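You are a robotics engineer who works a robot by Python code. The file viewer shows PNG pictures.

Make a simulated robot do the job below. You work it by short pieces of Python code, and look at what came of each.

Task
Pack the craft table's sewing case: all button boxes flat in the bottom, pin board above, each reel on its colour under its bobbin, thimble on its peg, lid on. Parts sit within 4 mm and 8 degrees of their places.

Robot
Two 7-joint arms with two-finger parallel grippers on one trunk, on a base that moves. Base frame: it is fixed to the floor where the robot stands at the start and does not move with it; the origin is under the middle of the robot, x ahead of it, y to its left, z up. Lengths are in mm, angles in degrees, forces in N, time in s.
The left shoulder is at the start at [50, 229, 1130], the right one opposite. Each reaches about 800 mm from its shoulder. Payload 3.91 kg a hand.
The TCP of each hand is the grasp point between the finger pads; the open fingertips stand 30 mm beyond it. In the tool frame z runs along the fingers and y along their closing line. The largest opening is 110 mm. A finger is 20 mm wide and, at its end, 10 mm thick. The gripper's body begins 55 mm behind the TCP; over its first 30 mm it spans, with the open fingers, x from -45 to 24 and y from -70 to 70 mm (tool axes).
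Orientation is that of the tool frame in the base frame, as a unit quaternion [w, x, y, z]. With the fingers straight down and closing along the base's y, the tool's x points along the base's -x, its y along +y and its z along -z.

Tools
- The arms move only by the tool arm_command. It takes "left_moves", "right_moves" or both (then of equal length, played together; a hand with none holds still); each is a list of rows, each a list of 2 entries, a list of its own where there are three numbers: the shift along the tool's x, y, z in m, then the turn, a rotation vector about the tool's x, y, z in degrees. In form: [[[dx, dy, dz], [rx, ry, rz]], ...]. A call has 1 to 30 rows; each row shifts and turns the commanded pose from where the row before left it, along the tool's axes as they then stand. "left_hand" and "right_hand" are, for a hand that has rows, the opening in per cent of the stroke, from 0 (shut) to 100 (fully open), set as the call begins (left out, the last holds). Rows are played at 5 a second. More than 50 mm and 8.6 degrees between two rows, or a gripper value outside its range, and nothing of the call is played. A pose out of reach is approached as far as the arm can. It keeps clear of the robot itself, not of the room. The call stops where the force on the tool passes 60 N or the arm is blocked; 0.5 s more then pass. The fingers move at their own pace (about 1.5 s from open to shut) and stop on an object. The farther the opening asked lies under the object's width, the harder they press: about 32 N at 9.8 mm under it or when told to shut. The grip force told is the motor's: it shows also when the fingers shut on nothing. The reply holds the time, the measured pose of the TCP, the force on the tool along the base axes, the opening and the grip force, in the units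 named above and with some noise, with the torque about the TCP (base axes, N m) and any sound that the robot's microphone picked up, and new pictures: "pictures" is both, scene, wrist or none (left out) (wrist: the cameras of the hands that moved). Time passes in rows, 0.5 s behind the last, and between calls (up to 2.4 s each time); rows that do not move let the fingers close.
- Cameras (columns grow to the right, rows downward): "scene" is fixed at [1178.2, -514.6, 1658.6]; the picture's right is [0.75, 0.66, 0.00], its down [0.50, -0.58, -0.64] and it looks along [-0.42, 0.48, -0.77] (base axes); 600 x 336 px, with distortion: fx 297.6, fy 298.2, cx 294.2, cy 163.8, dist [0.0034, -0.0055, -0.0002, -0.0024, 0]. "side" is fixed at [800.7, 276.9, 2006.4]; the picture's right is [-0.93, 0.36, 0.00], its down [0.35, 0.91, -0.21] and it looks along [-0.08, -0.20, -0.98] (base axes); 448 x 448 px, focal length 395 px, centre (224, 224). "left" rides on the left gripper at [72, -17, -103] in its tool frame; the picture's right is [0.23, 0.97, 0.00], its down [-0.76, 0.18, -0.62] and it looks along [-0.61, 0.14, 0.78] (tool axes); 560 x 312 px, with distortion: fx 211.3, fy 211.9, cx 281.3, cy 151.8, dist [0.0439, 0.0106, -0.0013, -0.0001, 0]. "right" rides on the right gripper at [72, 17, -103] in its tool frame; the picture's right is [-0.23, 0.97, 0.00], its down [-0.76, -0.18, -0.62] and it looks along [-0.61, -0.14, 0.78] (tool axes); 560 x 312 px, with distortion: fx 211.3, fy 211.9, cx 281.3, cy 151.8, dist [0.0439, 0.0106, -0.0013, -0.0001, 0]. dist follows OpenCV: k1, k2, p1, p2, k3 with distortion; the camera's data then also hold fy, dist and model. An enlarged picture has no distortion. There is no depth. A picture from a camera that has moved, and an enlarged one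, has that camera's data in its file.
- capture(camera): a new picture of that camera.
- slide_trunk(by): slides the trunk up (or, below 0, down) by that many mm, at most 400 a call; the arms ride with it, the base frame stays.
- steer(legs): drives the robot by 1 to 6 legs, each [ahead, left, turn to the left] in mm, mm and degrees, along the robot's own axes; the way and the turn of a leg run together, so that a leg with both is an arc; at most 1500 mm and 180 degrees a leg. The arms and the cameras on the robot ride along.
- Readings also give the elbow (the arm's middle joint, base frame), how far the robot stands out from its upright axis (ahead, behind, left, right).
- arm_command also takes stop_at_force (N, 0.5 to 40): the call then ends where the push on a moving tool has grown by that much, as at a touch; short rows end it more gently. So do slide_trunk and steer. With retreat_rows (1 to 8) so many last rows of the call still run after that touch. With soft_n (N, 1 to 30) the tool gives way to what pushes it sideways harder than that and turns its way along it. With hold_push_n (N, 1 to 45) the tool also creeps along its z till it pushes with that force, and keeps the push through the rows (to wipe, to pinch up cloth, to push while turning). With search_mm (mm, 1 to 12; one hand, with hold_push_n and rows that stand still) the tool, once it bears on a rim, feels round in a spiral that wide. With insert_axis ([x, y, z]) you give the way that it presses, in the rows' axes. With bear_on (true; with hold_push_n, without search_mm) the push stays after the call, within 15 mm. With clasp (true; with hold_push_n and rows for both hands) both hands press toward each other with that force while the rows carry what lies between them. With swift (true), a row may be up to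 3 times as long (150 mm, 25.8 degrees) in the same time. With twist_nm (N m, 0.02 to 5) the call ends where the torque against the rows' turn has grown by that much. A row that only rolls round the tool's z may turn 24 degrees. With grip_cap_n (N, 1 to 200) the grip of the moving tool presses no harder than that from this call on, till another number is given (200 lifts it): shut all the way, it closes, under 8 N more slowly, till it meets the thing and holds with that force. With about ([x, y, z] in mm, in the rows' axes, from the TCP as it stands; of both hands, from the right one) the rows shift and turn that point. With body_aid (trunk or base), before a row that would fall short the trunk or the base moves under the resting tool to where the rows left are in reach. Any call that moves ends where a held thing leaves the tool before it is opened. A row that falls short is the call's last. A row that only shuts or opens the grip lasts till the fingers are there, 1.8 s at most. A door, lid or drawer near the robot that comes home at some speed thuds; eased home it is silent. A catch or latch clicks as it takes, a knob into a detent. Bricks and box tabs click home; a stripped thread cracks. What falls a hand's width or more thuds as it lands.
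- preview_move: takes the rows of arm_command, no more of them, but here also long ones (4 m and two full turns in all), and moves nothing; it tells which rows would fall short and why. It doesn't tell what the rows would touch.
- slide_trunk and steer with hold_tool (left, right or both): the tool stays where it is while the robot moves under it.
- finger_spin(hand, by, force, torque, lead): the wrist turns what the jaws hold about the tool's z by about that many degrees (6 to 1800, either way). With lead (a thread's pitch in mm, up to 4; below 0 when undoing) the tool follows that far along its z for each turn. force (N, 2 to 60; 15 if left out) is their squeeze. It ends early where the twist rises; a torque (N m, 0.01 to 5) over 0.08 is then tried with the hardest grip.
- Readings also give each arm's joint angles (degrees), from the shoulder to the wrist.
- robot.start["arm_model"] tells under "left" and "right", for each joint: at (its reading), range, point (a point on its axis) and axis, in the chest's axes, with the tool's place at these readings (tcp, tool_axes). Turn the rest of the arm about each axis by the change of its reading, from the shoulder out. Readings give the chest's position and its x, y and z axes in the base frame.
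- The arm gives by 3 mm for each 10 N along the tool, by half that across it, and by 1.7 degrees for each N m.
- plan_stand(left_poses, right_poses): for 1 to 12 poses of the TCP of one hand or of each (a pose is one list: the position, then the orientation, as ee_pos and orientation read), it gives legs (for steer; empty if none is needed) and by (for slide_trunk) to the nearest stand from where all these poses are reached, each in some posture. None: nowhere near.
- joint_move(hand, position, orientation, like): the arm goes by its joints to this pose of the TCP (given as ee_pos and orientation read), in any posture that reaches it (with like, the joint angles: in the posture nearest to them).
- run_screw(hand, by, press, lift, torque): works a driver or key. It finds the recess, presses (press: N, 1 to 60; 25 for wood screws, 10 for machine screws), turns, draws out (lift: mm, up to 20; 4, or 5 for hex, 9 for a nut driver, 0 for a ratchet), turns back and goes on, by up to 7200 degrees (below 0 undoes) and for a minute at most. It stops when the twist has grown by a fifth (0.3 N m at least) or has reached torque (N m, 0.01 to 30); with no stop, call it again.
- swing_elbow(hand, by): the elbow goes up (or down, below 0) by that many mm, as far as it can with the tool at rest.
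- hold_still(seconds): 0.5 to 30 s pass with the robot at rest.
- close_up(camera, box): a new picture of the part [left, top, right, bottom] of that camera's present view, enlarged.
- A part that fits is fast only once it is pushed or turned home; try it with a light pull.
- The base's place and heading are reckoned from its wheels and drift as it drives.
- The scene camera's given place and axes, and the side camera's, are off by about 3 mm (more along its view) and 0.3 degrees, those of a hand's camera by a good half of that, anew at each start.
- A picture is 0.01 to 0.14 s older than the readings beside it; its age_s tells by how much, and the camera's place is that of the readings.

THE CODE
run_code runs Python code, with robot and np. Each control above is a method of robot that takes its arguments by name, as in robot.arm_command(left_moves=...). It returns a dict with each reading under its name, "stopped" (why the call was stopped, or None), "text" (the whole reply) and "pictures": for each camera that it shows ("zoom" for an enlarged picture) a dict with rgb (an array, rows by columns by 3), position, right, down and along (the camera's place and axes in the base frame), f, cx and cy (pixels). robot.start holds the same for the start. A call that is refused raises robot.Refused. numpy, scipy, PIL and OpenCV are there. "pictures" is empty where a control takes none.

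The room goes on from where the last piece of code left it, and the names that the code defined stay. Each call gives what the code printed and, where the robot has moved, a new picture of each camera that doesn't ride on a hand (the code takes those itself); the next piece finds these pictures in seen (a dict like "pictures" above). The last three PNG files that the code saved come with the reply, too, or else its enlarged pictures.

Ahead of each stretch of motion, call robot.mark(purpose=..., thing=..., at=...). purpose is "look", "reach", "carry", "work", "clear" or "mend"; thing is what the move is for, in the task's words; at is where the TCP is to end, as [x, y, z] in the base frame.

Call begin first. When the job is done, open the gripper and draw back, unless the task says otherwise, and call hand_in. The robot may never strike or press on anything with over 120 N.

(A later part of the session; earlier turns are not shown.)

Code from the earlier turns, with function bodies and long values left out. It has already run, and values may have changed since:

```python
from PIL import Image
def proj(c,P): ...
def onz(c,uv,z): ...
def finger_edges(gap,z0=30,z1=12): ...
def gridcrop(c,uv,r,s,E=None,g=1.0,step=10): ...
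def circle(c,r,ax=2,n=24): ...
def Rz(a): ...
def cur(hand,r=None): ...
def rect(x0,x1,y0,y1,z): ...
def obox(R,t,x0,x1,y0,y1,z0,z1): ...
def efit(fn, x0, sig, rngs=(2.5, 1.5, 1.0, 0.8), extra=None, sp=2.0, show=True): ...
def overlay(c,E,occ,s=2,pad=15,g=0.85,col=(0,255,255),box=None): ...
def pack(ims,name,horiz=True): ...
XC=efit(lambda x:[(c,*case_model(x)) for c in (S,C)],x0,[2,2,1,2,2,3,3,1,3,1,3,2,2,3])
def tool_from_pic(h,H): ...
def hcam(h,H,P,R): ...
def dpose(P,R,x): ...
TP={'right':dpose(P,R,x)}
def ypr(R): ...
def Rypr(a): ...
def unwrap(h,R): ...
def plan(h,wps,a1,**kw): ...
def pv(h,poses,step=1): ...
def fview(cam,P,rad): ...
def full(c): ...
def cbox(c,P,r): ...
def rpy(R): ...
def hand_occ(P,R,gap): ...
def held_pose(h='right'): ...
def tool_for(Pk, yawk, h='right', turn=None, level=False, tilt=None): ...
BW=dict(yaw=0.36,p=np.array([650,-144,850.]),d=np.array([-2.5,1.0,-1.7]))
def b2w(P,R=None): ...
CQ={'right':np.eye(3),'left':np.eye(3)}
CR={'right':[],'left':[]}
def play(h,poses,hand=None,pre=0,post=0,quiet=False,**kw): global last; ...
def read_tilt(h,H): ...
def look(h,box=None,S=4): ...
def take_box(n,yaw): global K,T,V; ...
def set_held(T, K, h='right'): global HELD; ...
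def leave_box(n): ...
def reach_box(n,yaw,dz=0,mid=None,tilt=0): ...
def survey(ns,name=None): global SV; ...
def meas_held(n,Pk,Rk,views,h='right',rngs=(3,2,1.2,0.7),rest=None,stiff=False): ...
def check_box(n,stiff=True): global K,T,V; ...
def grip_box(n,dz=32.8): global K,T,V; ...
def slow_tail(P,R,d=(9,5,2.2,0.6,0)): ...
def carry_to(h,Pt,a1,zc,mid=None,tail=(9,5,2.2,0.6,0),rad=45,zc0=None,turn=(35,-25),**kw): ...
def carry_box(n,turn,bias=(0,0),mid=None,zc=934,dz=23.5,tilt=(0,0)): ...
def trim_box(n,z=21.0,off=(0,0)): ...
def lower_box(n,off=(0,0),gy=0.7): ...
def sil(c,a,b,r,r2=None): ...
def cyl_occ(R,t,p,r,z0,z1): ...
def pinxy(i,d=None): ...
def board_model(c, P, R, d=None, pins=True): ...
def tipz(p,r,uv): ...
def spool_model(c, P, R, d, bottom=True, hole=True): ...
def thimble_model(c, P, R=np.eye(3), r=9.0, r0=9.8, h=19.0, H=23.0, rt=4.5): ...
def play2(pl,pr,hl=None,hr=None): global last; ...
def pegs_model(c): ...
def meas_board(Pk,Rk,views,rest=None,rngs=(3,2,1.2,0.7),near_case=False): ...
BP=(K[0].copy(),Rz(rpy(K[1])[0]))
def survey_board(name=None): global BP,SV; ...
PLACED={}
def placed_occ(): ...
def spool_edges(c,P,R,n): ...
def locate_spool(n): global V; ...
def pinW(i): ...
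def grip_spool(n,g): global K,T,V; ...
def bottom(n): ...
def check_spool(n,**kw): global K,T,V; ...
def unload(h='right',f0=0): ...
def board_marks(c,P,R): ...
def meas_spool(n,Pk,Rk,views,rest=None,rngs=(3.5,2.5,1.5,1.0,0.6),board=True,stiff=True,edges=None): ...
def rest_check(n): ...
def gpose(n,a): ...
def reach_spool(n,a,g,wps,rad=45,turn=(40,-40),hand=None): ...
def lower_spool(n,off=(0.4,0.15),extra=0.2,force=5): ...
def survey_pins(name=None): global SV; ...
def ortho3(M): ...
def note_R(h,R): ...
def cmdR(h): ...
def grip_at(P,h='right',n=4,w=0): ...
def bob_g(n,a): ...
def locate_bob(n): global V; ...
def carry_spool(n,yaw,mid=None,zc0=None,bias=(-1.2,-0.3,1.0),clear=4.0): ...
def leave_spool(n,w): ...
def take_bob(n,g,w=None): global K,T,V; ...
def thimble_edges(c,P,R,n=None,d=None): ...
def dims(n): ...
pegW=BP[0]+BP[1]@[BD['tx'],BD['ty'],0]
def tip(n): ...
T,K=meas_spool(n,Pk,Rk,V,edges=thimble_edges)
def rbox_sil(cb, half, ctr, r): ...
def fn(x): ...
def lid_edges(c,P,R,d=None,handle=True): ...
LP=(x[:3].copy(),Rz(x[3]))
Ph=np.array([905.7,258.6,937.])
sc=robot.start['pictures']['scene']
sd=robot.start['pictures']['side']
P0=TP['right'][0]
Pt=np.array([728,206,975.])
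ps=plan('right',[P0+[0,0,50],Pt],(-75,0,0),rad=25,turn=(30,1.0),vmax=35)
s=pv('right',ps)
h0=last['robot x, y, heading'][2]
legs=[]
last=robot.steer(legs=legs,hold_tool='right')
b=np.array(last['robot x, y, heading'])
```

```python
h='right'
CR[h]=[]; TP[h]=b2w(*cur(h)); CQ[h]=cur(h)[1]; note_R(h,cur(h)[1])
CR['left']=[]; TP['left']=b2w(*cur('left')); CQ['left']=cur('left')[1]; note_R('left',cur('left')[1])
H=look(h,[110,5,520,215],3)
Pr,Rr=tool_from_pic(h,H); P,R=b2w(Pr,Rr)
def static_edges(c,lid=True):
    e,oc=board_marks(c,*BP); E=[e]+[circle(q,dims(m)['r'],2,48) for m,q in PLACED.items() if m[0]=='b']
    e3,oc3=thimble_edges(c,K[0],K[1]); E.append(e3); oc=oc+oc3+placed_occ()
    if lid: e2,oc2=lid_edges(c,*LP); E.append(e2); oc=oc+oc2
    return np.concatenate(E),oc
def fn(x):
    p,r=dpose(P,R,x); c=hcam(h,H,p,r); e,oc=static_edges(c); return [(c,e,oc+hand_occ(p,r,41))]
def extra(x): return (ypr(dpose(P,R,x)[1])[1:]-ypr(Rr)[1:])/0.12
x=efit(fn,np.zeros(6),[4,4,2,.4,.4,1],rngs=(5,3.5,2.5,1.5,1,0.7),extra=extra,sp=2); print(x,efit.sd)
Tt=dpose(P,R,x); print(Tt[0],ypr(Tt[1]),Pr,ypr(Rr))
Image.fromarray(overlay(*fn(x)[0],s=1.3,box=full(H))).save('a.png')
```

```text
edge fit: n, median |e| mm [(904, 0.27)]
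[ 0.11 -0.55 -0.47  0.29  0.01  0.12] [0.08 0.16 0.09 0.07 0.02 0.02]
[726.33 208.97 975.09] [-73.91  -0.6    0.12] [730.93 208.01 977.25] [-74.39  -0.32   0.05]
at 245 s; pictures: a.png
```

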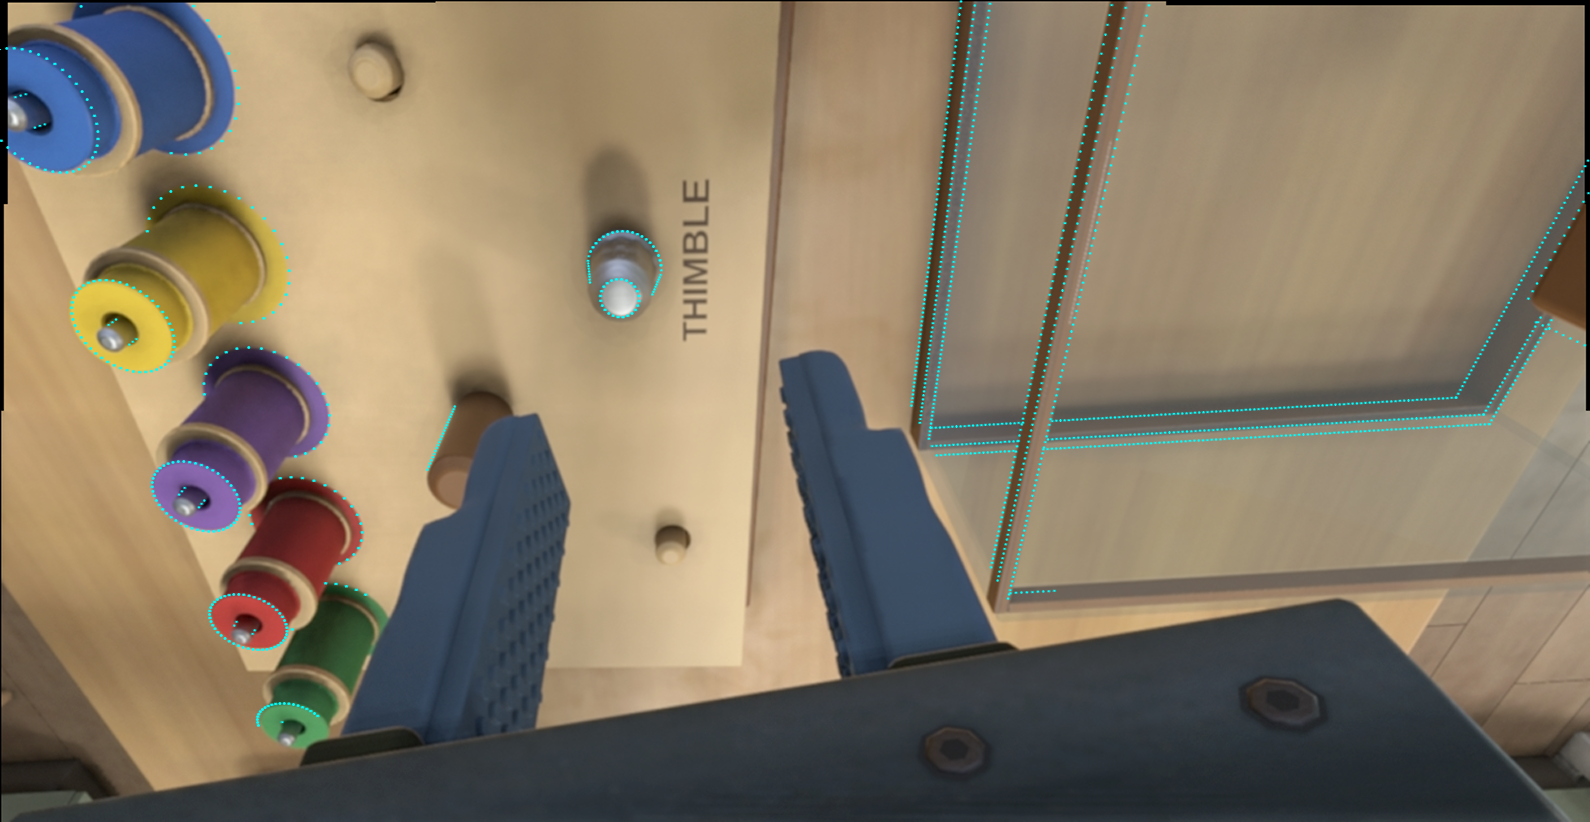

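```python
BW['yaw']=0.42; BW['d']=BW['d']+[0.25,-0.6,-0.3]
TP[h]=(Tt[0],cmdR(h)); print(TP[h][0],unwrap(h,TP[h][1]))
Ph=np.r_[LP[0][:2],941.]
ps=plan(h,[np.r_[Ph[:2],985],Ph],(-90+6.46,0,0),rad=32,turn=(0.0,-35),vmax=42)
for p,r in ps: print(p,unwrap(h,r))
s=pv(h,ps); print(len(ps),s); assert s.startswith('every')
robot.mark(purpose='reach',thing='lid',at=[float(v) for v in Ph])
play(h,ps)
H=look(h,[110,5,470,215],3)
Pr,Rr=tool_from_pic(h,H); P,R=b2w(Pr,Rr)
def fn(x):
    p,r=dpose(P,R,x); c=hcam(h,H,p,r); e,oc=lid_edges(c,*LP); return [(c,e,oc+hand_occ(p,r,41))]
x=efit(fn,np.zeros(6),[3,3,2,.4,.4,.5],rngs=(4,2.5,1.5,1,0.7),extra=extra,sp=2); print(x,efit.sd)
Tt=dpose(P,R,x); print(Tt[0],ypr(Tt[1]),Pr,ypr(Rr))
V2=[fview('scene',Ph,75),fview('side',Ph,75)]
FE=finger_edges(40.3)@Tt[1].T+Tt[0]
pack([overlay(*fn(x)[0],s=1.2,box=full(H)),pack([overlay(c,FE,[],s=3,box=cbox(c,Ph-[0,0,20],75)) for c in V2],None,False)],'a.png')
```

```text
[726.33 208.97 975.09] [-74.09  -0.29   0.  ]
[737.39 212.03 975.7 ] [-74.44  -0.28   0.  ]
[765.33 219.77 977.24] [-75.72  -0.24   0.  ]
[802.27 229.99 979.28] [-77.99  -0.17   0.  ]
[839.22 240.22 981.33] [-80.42  -0.09   0.  ]
[872.91 249.55 983.19] [-82.36  -0.04   0.  ]
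[896.06 255.96 979.32] [-83.35  -0.01   0.  ]
[905.43 258.55 963.3 ] [-83.54  -0.     0.  ]
[905.71 258.63 946.91] [-83.54  -0.     0.  ]
[905.71 258.63 941.  ] [-83.54  -0.     0.  ]
9 every row is in reach
t 247.5 9 rows; aim [905.71 258.63 941.  ] [-83.54  -0.     0.  ] read-aim [-0.93  3.56  0.1 ] [ 0.28  0.15 -0.17] F [0.3, 0.8, -0.4] gap 40.3 0.1 q [75.7, 56.5, -72.0, 40.4, -99.7, 88.2, -49.8] cz 1186.6
edge fit: n, median |e| mm [(854, 0.12)]
[ 2.85 -2.24  0.88 -0.   -0.02 -0.33] [0.06 0.18 0.08 0.05 0.03 0.05]
[906.28 257.58 940.52] [-83.5    0.12  -0.03] [908.63 257.53 941.64] [-83.59   0.11  -0.05]
at 247 s; pictures: scene, side, a.png
```

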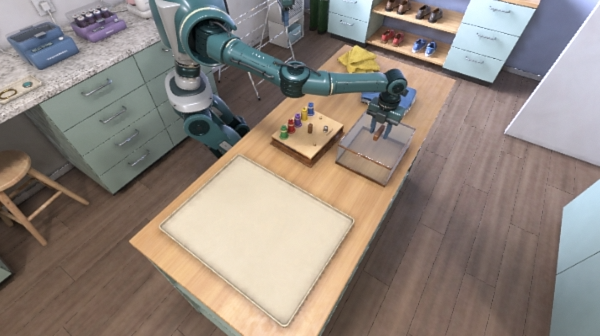

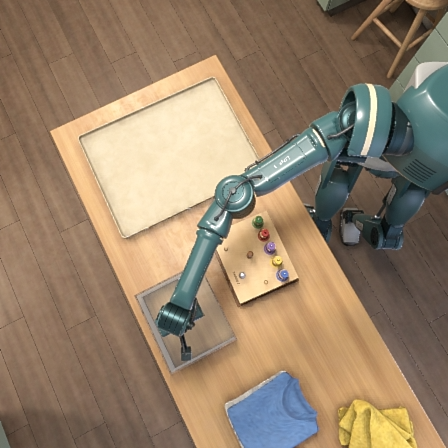

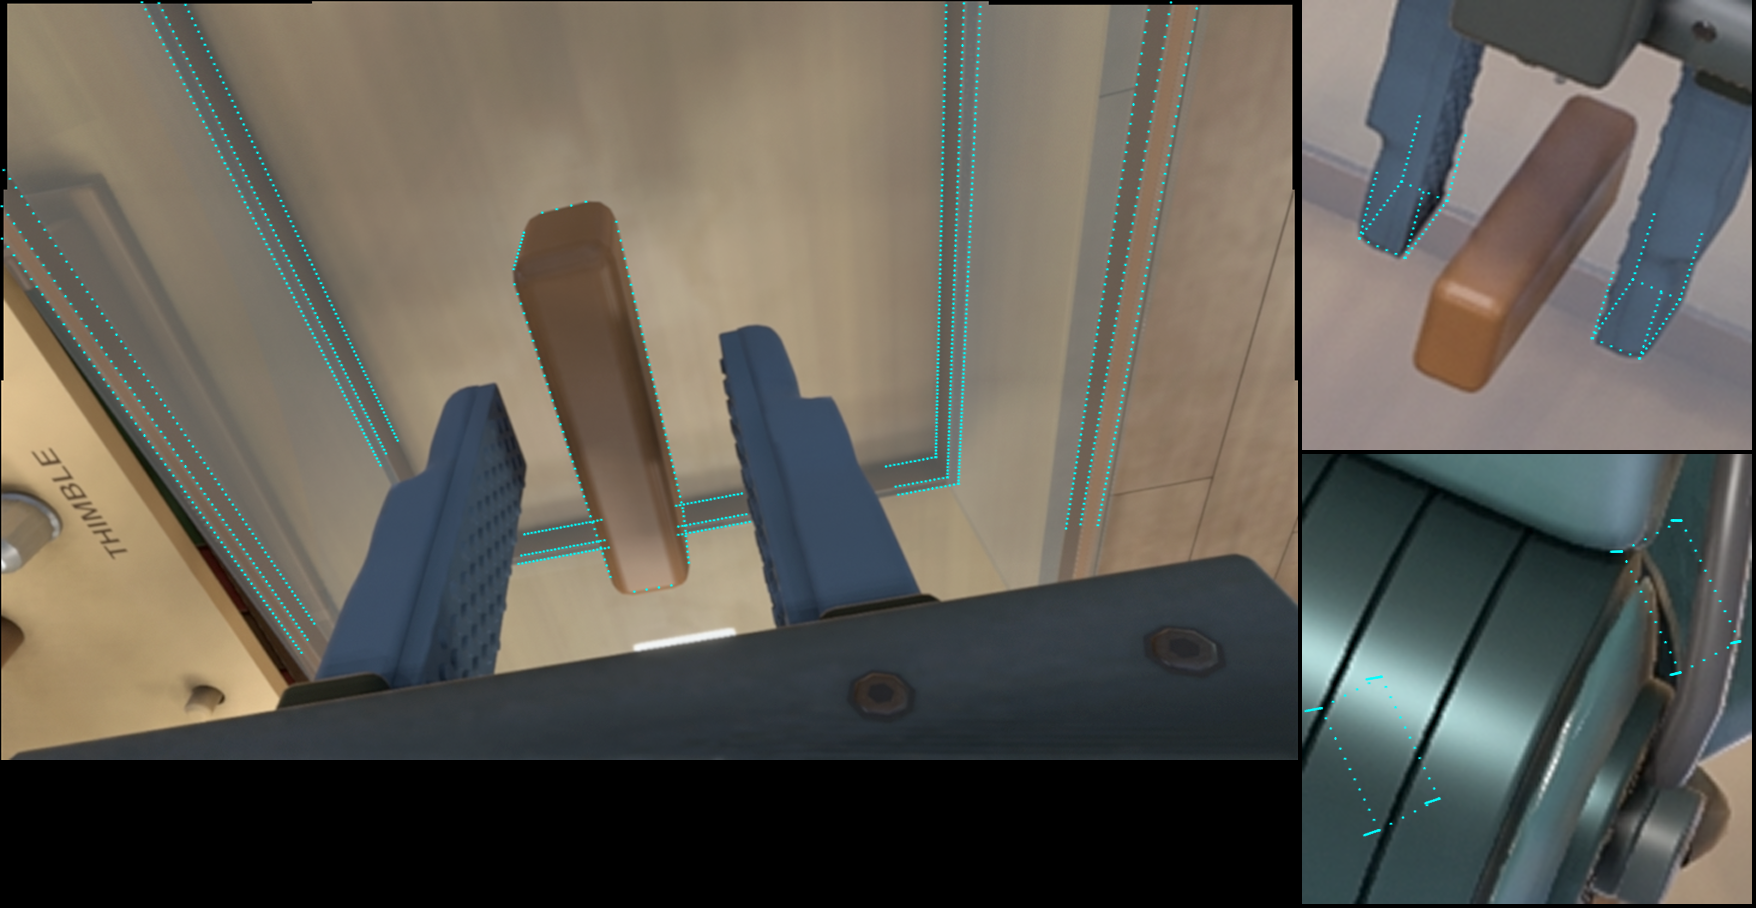

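```python
TP[h]=(Tt[0],cmdR(h))
Pg=np.r_[LP[0][:2],936.5]
play(h,[(Pg,TP[h][1])],hand=0,post=4)
def meas_lid(Pk,Rk,views,rest=None,rngs=(3,2,1.2,0.7),case=False,sigk=(1.5,1.5,1,1,1,1)):
    h='right'; P,R=TP[h]; gap=last[h+'_finger_gap']+1.5; H=views[0]; rt=ypr(cur(h)[1])[1:]*0.4+0.6*ypr(tool_from_pic(h,H)[1])[1:]
    ph,rh=(Pk-P)@R,R.T@Rk
    def poses(x):
        p,r=dpose(P,R,x[:6]); a,b=dpose(ph,rh,x[6:]); return (p,r),(p+r@a,r@b)
    def fn(x):
        (p,r),(pk,rk)=poses(x); o=[]
        for i,c in enumerate([hcam(h,H,p,r)]+views[1:]):
            e,oc=lid_edges(c,pk,rk); oc=oc+hand_occ(p,r,gap)
            if case:
                e2,oc2=static_edges(c,False); oc=oc+oc2+[obox(BP[1],BP[0],-93.5,93.5,-110.6,110.6,-44,0)]
                if i==0: e=np.concatenate([e,e2,np.array(rect(-93.5,93.5,-110.6,110.6,0))@BP[1].T+BP[0]])
            o.append((c,e,oc))
        return o
    def extra(x):
        (p,r),(pk,rk)=poses(x); o=(ypr(r)[1:]-rt)/0.12
        return o if rest is None else np.r_[o,(pk[2]-rest)/0.08,rpy(rk)[1:]/0.1]
    x=efit(fn,np.zeros(12),[2,2,2,.4,.4,.5,*sigk],rngs=rngs,sp=2,extra=extra); print('tool d',x[:6],'in hand d',x[6:],efit.sd[:3])
    m=fn(x); meas_lid.m=m
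    im=pack([overlay(*m[0],s=1.2,box=full(H)),pack([overlay(*q,s=1.3) for q in m[1:]],None)],None,False)
    Image.fromarray(im).save('a.png'); return poses(x)
V=[look(h,[110,5,470,215],3),fview('scene',np.array([904,257,850.]),215),fview('side',np.array([904,257,870.]),190)]
T,KL=meas_lid(*LP,V,rest=LP[0][2])
print(T[0],ypr(T[1]),KL[0]-LP[0],rpy(KL[1]))
print([((PLACED[m]-BP[0])@BP[1]).round(1) for m in PLACED if m[0]=='b'],dims('r_red'),BP[0],rpy(BP[1]))
```

```text
t 248.5 5 rows; aim [905.71 258.63 936.5 ] [-83.38   0.07  -0.06] read-aim [-1.53  3.26 -0.2 ] [-0.29  0.25 -0.12] F [0.1, -0.1, 1.0] gap 15.4 31.9 q [75.2, 56.4, -72.0, 40.4, -99.6, 87.6, -49.3] cz 1186.6
edge fit: n, median |e| mm [(826, 0.11), (2046, 0.13), (1873, 0.21)]
tool d [ 0.29 -0.45 -0.37 -0.1  -0.05 -0.48] in hand d [ 0.87 -0.28 -0.34  0.07  0.07 -0.25] [0.09 0.18 0.09]
[906.01 258.18 936.13] [-83.85   0.17  -0.02] [ 0.05  0.15 -0.03] [ 6.24  0.04 -0.03]
[array([-51.5, -42.8,  49.3]), array([-51.5,  -0.7,  49.3]), array([-51.5,  85.5,  49.2]), array([-51.4, -86.2,  49.2]), array([-52.1,  43.6,  49.3])] {'r': np.float64(13.321773412926925), 'rh': np.float64(3.582016177397505), 'h': 37.4, 'rb': 12.2} [661.22 163.14 847.84] [ 2.88 -0.    0.03]
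at 249 s; pictures: scene, side, a.png
```

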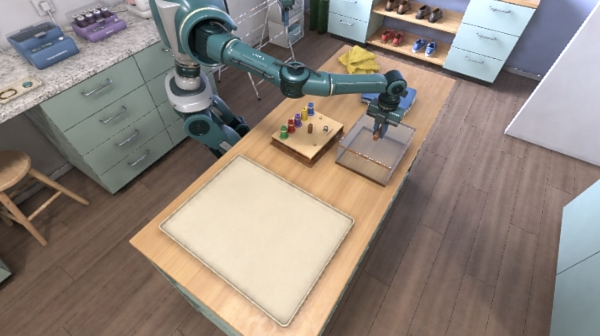

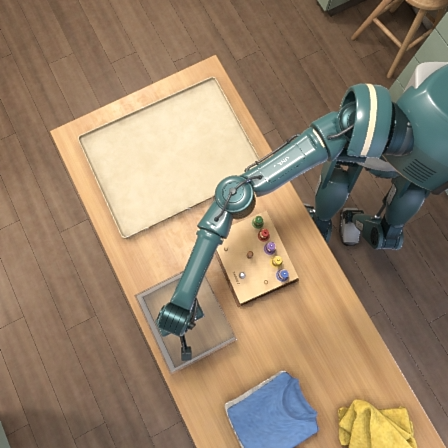

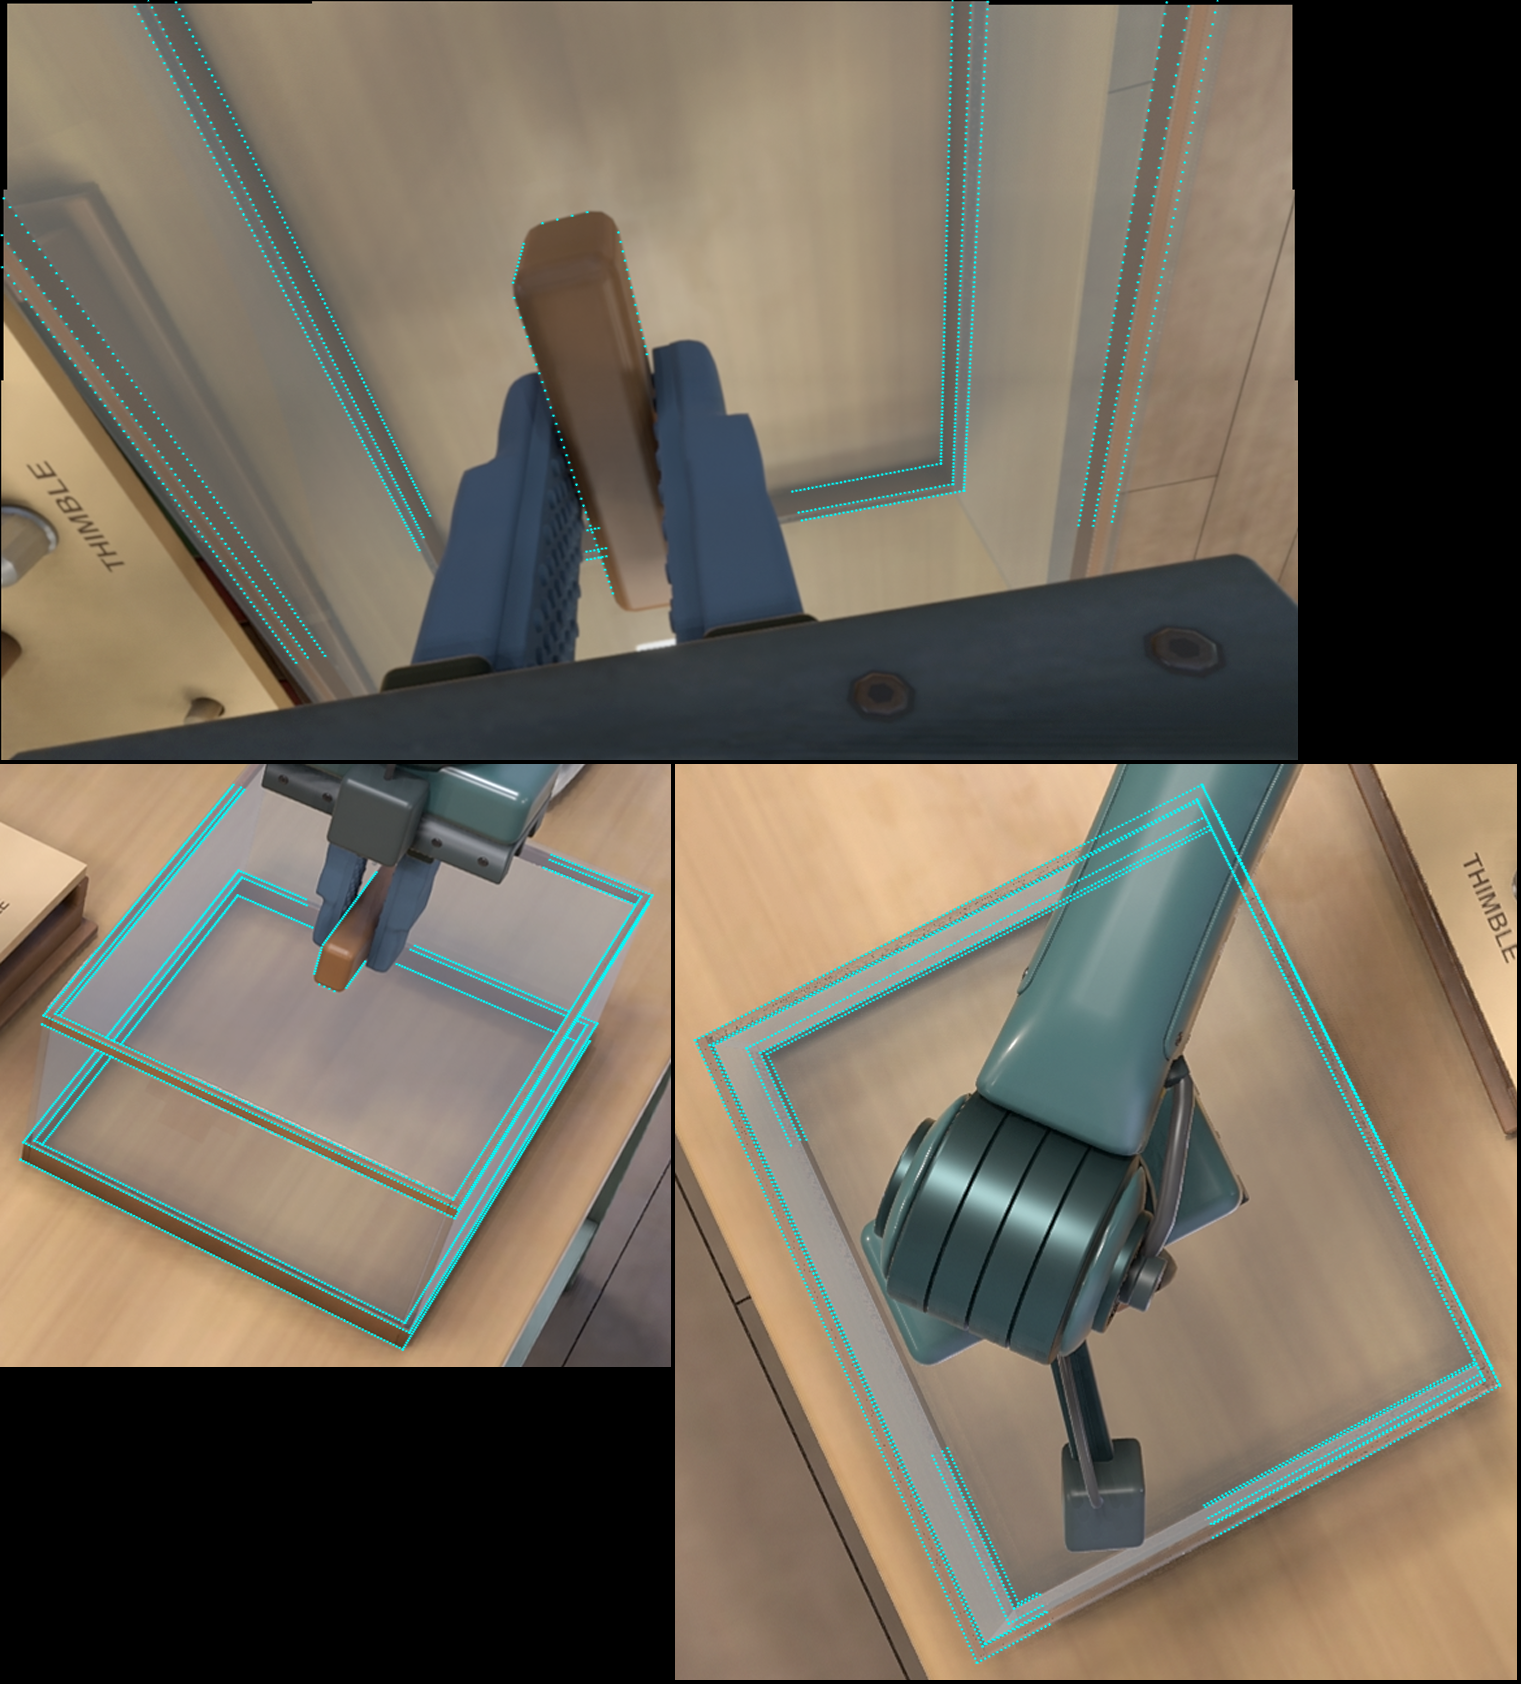

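```python
set_held(T,KL)
LT=(np.array([661.2,163.4,804.4]),2.55)
Pt,a1=tool_for(np.r_[LT[0][:2],857.0],LT[1],level=True); print(Pt,a1,HELD[0])
P0=TP[h][0]
ps=plan(h,[np.r_[P0[:2],1030],np.r_[P0[:2]*0.55+Pt[:2]*0.45,1068],np.r_[Pt[:2],1068],Pt+[0,0,9]],a1,rad=40,turn=(30,-70),vmax=36,ramp=2.5)
ps=[(P0+[0,0,2.5],TP[h][1])]+ps
if np.linalg.norm(ps[-2][0]-ps[-1][0])<5: ps=ps[:-1]
ps+=slow_tail(Pt,Rypr(a1),(5,2.2,0.6,0))
# clearance of the lid's walls from what stands on the board
obs=[(PLACED[m][:2],13.5,904) for m in PLACED if m[0]=='b']+[(BP[0][:2],10,895),(pegW[:2],10,871)]
g=np.array([(a,b) for a in np.linspace(-101.5,101.5,30) for b in (-118.3,118.3)]+[(a,b) for b in np.linspace(-118.3,118.3,30) for a in (-101.5,101.5)])
obs+=[(BP[0][:2]+Rz(2.4)[:2,:2]@q*0.94,1,848) for q in g]
for i in range(len(ps)):
    o=1e9
    for t in (0.33,0.66,1):
        p=ps[max(i-1,0)][0]*(1-t)+ps[i][0]*t; r=ps[i][1]; pk,rk=p+r@HELD[0],r@HELD[1]
        for xy,rr,zt in obs:
            q=np.abs((np.r_[xy,pk[2]]-pk)@rk)[:2]-[98.2,115.1]; dd=abs(np.linalg.norm(np.maximum(q,0))+min(q.max(),0))-2-rr
            o=min(o,np.hypot(max(dd,0),max(pk[2]-zt,0)))
    print(ps[i][0].round(0),round(o,1),end='; ')
s=pv(h,ps); print(len(ps),s)
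```

```text
[661.45 162.59 995.94] [-87.12   0.09  -0.03] [  1.04  -0.14 138.94]
[906. 258. 939.] 49.6; [906. 258. 945.] 49.6; [906. 258. 968.] 49.7; [ 906.  258. 1000.] 49.4; [ 897.  254. 1024.] 50.8; [ 877.  247. 1040.] 54.0; [ 847.  235. 1050.] 47.3; [ 816.  223. 1060.] 45.9; [ 784.  211. 1067.] 36.1; [ 752.  198. 1068.] 33.4; [ 720.  185. 1068.] 25.1; [ 691.  174. 1068.] 24.6; [ 672.  167. 1060.] 19.0; [ 663.  163. 1042.] 12.4; [ 661.  163. 1022.] 12.6; [ 661.  163. 1009.] 12.8; [ 661.  163. 1001.] 12.8; [661. 163. 998.] 11.2; [661. 163. 997.] 9.6; [661. 163. 996.] 9.0; 20 every row is in reach
at 249 s; pictures: scene, side
```

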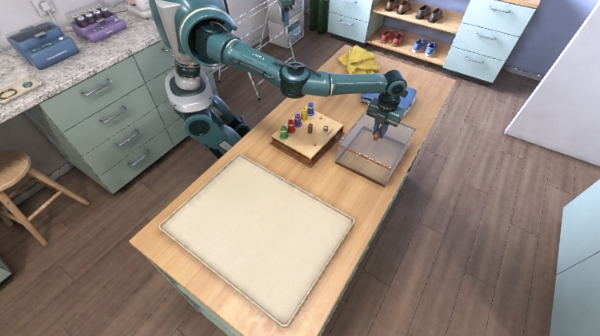

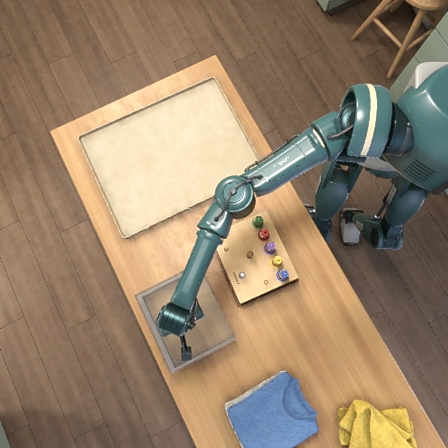

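```python
robot.mark(purpose='carry',thing='lid',at=[float(v) for v in Pt-[0,0,52.6]])
play(h,ps)
print(last['right_wrist_torque'])
Pk,Rk=held_pose()
V=[look(h,[110,5,470,215],3),fview('scene',Pk+[0,0,30],215),fview('side',Pk+[0,0,50],190)]
T,KL=meas_lid(Pk,Rk,V,case=True,rngs=(4,3,2,1.2,0.7),sigk=(.6,.4,.6,.5,.7,.4))
print(T[0],ypr(T[1]),'lid off',KL[0]-LT[0],rpy(KL[1]))
```

```text
t 252.7 20 rows; aim [661.45 162.59 995.94] [-87.12   0.09  -0.03] read-aim [-2.07  3.   -1.74] [-0.19  0.07 -0.14] F [0.1, 0.9, -4.5] gap 15.4 31.8 q [71.5, 93.5, -72.0, 123.9, -89.3, 89.0, 1.9] cz 1186.6
[-0.02, 0.03, -0.01]
edge fit: n, median |e| mm [(1298, 0.14), (2185, 0.11), (1644, 0.19)]
tool d [-1.44  2.58 -0.17  0.13 -0.09 -0.35] in hand d [-0.05 -0.02  0.06  0.08  0.   -0.35] [0.07 0.13 0.06]
[660.02 165.17 995.77] [-87.47  -0.04   0.07] lid off [-1.24  2.85 52.37] [ 2.55 -0.02  0.13]
at 253 s; pictures: scene, side, a.png
```

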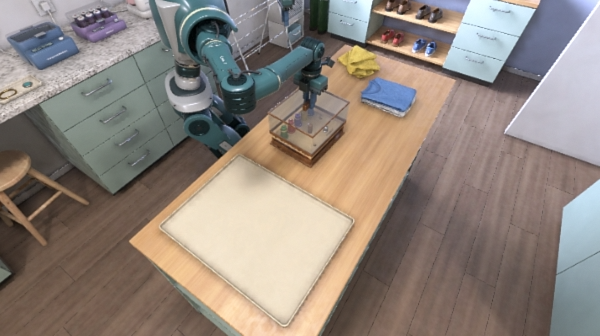

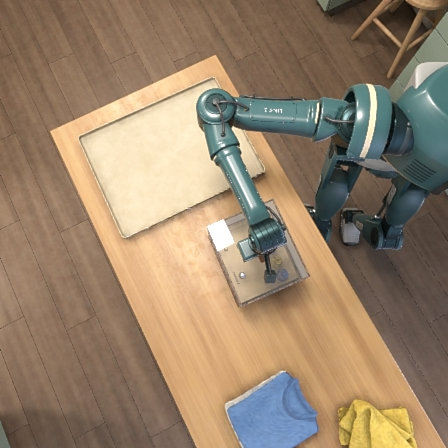

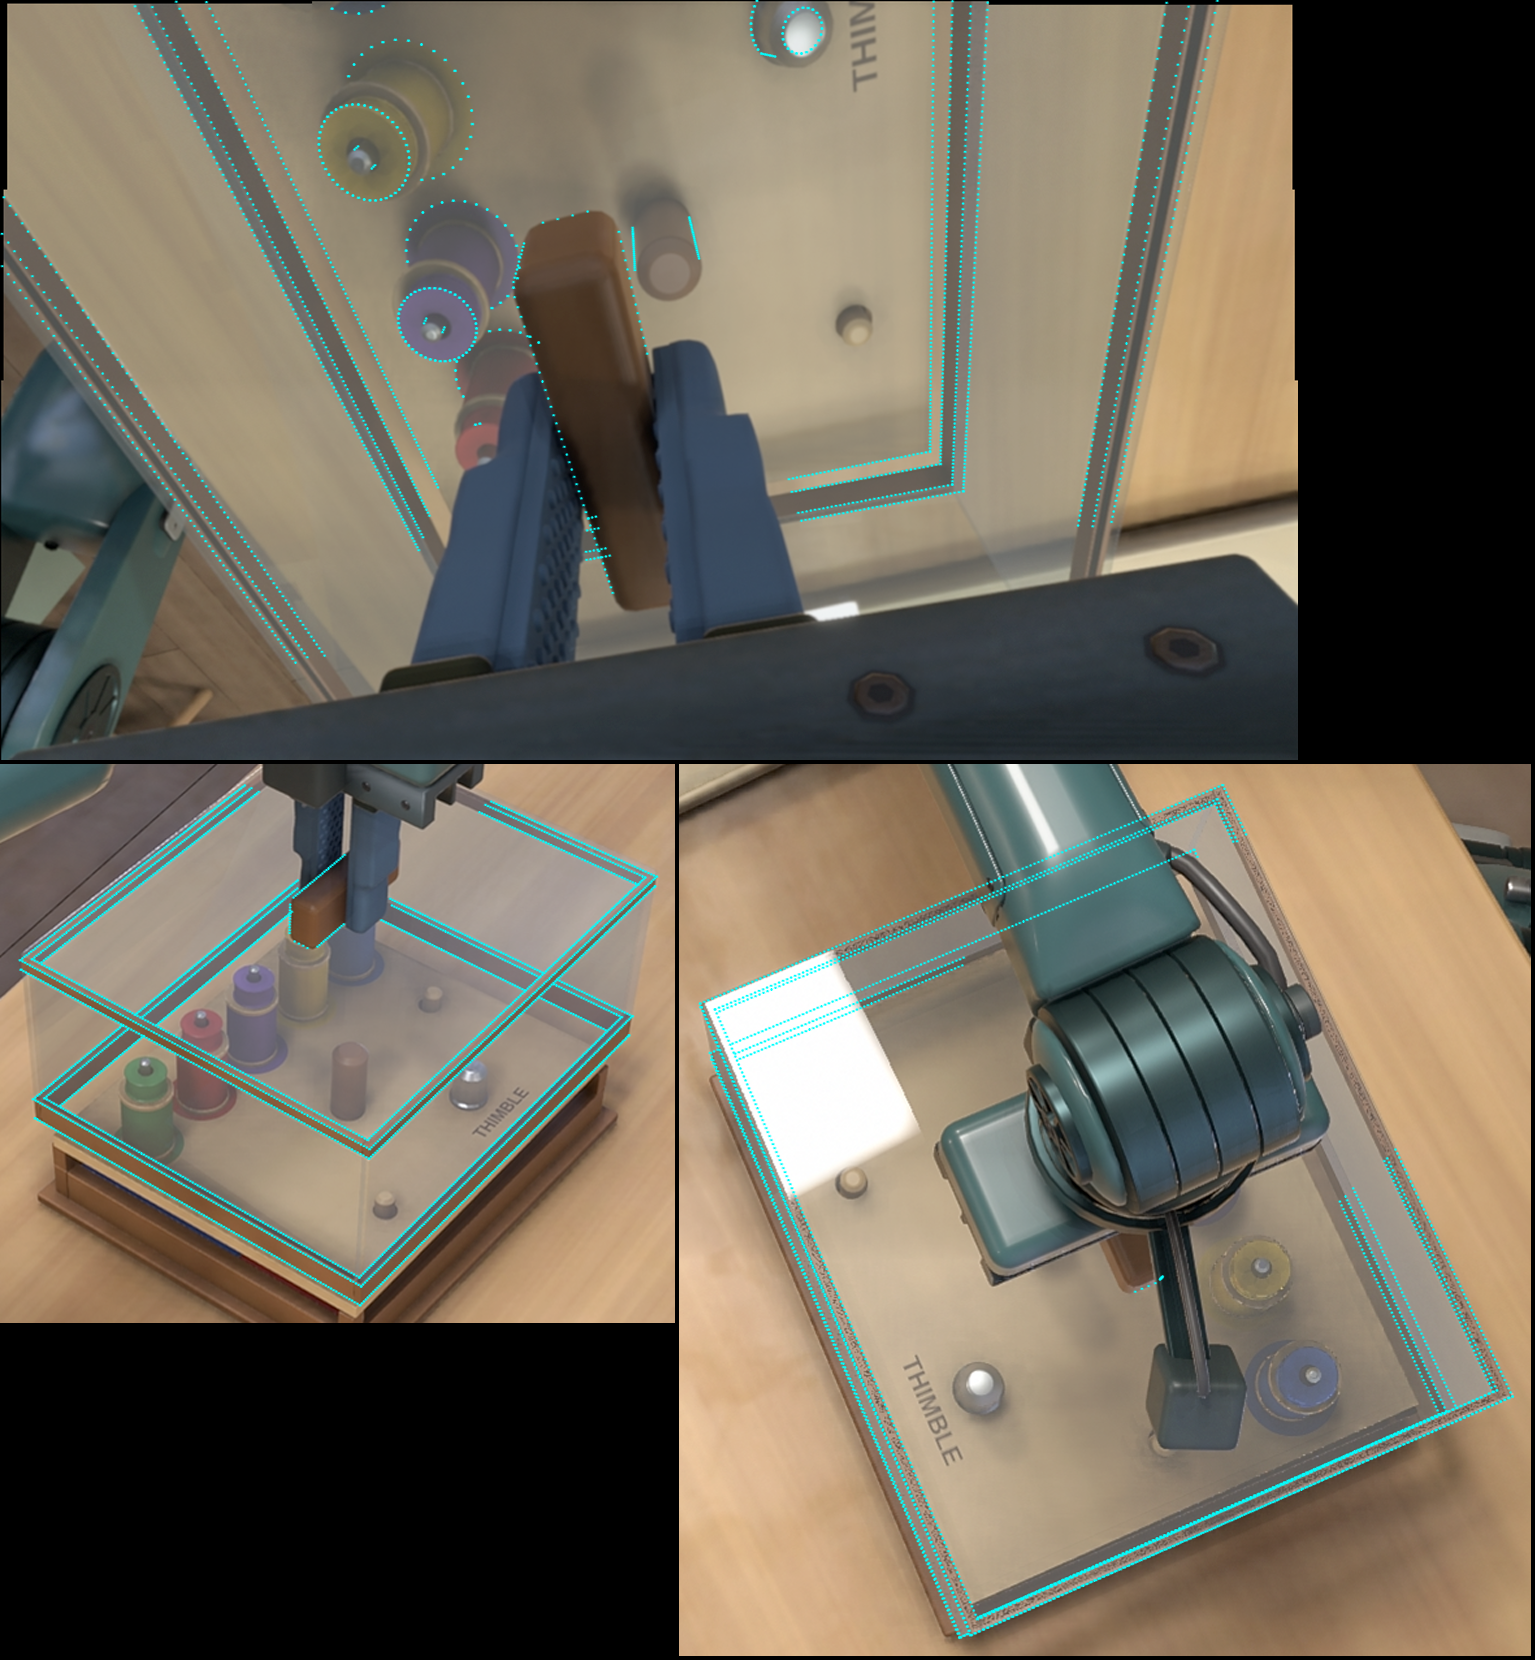

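```python
set_held(T,KL)
e=KL[0]-LT[0]; P0,R0=TP[h]; dz=e[2]
zs=[0.3,1.5,3.5,6,8.5,11,14.5]+list(np.linspace(14.5,dz-3,8)[1:])+[dz-0.8,dz+0.5]
ps=[(P0+[-e[0],-e[1],-z],R0) for z in zs]
robot.mark(purpose='carry',thing='lid',at=[float(v) for v in ps[-1][0]])
play(h,ps,stop_at_force=5)
print(last['stopped'],last['right_wrist_torque'])
Pk,Rk=held_pose()
V=[look(h,[110,5,470,215],3),fview('scene',Pk+[0,0,40],215),fview('side',Pk+[0,0,50],190)]
T,KL=meas_lid(Pk,Rk,V,case=True,rngs=(2,1.2,0.7),sigk=(.6,.4,.6,.5,.7,.4))
print(T[0],ypr(T[1]),'lid off',KL[0]-LT[0],rpy(KL[1]))
```

```text
t 256.6 16 rows; aim [661.49 162.66 942.9 ] [-87.14   0.1   -0.04] read-aim [0.11 1.05 2.3 ] [-0.17  0.15 -0.05] F [-0.4, 0.1, -2.4] gap 15.4 32.2 q [65.6, 93.1, -76.7, 123.0, -94.9, 80.2, 1.9] cz 1186.6
   ["stopped in row 16 (right hand): the force on the tool changed by as much as was asked; the commanded pose now lies on the row's line, as far along as the tool got"]
stopped in row 16 (right hand): the force on the tool changed by as much as was asked; the commanded pose now lies on the row's line, as far along as the tool got [-0.05, -0.06, -0.05]
edge fit: n, median |e| mm [(745, 0.12), (1687, 0.14), (1458, 0.35)]
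tool d [ 0.32 -1.69 -0.88  0.08 -0.14 -0.21] in hand d [-0.08  0.06 -0.07  0.01 -0.16 -0.31] [0.1  0.11 0.06]
[661.92 162.02 944.32] [-87.52   0.17   0.05] lid off [ 0.72 -0.88  0.99] [ 2.47 -0.09 -0.1 ]
at 257 s; pictures: scene, side, a.png
```

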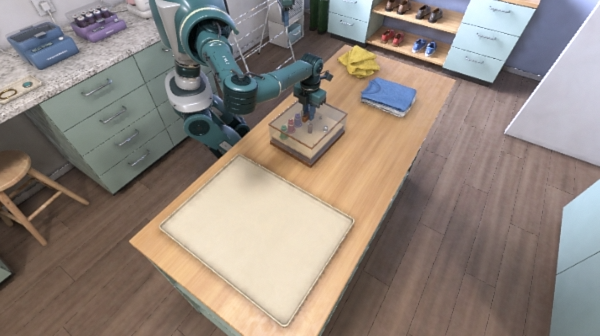

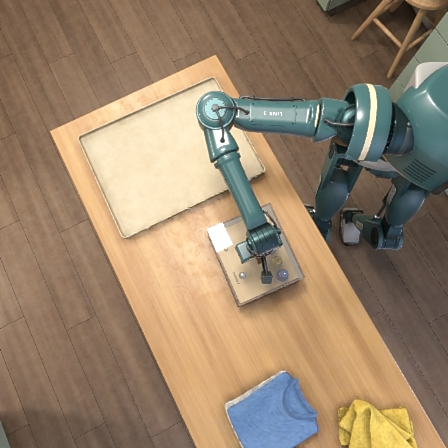

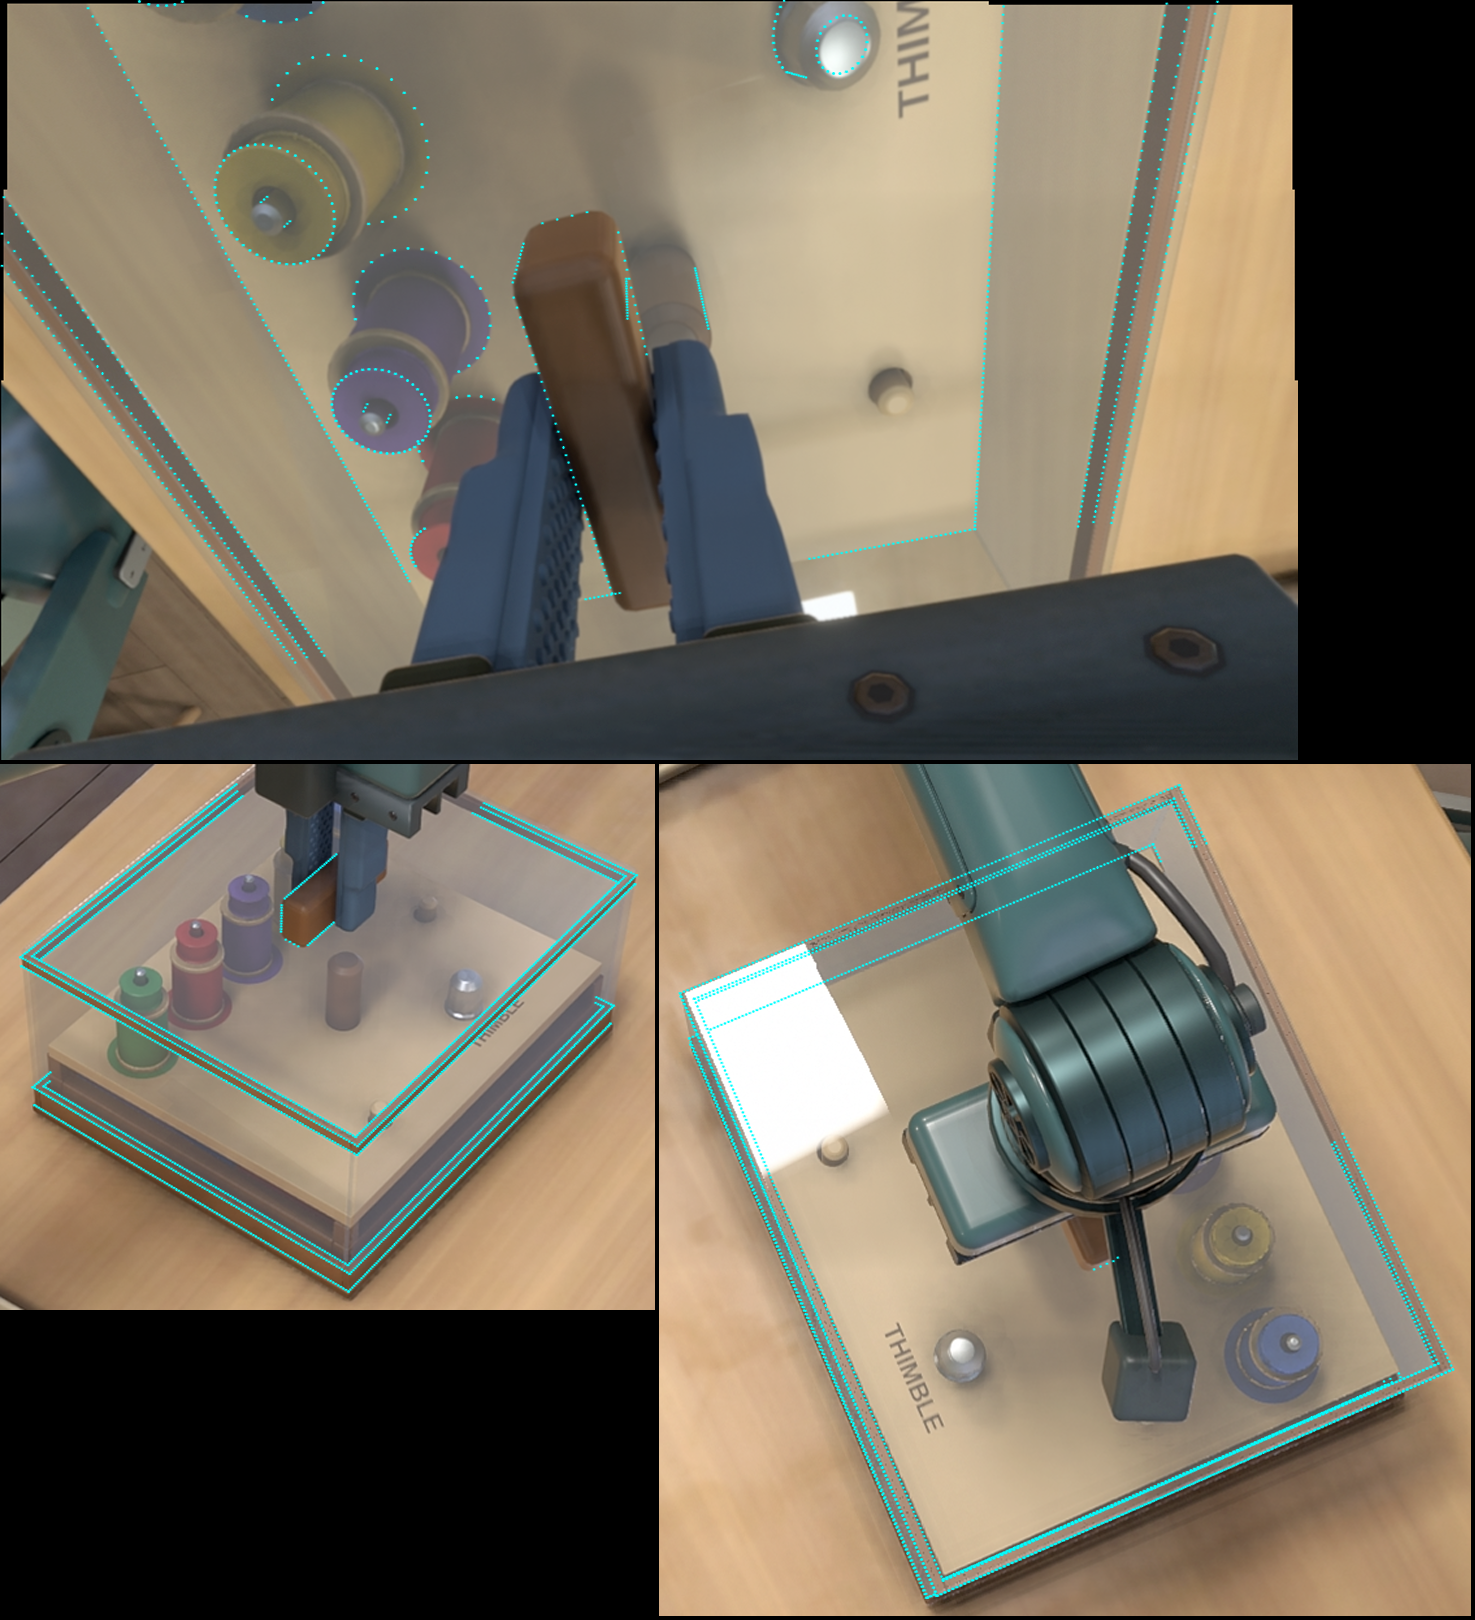

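```python
set_held(T,KL); P0,R0=TP[h]
robot.mark(purpose='work',thing='lid',at=[float(v) for v in P0])
play(h,[(P0-[0,0,z],R0) for z in (1.6,3.0,4.0)],stop_at_force=16)
print(last['stopped'],last['right_wrist_torque'])
TP[h]=(P0,TP[h][1])
V=[look(h,[110,5,470,215],3),fview('scene',KL[0]+[0,0,40],215),fview('side',KL[0]+[0,0,50],190)]
T,KL=meas_lid(*KL,V,case=True,rngs=(2,1.2,0.7),sigk=(.6,.4,.6,.5,.7,.4))
print(T[0],ypr(T[1]),'lid off',KL[0]-np.r_[XC[:2],XC[5]],rpy(KL[1]))
c=V[1]; pack([gridcrop(c,proj(c,KL[0]+KL[1]@np.array(q)),40,6,step=0) for q in [(-100,-117,5),(100,-117,5),(100,117,5)]],'b.png')
```

```text
t 257.4 3 rows; aim [662.07 162.16 940.32] [-87.23   0.22  -0.01] read-aim [-0.48  1.55  4.88] [-0.08  0.02 -0.07] F [0.2, -0.3, 5.5] gap 15.4 32.0 q [65.5, 93.1, -76.7, 122.9, -95.0, 80.2, 1.8] cz 1186.8
None [-0.17, 0.03, -0.04]
edge fit: n, median |e| mm [(743, 0.11), (1687, 0.14), (1469, 0.36)]
tool d [-0.2  -0.17 -0.04  0.07 -0.08 -0.29] in hand d [ 0.   -0.03  0.01  0.09 -0.05 -0.29] [0.1  0.11 0.06]
[661.88 161.99 944.28] [-87.52   0.16   0.07] lid off [ 0.75 -1.16  0.07] [ 2.47 -0.08 -0.09]
at 257 s; pictures: scene, side, a.png, b.png
```

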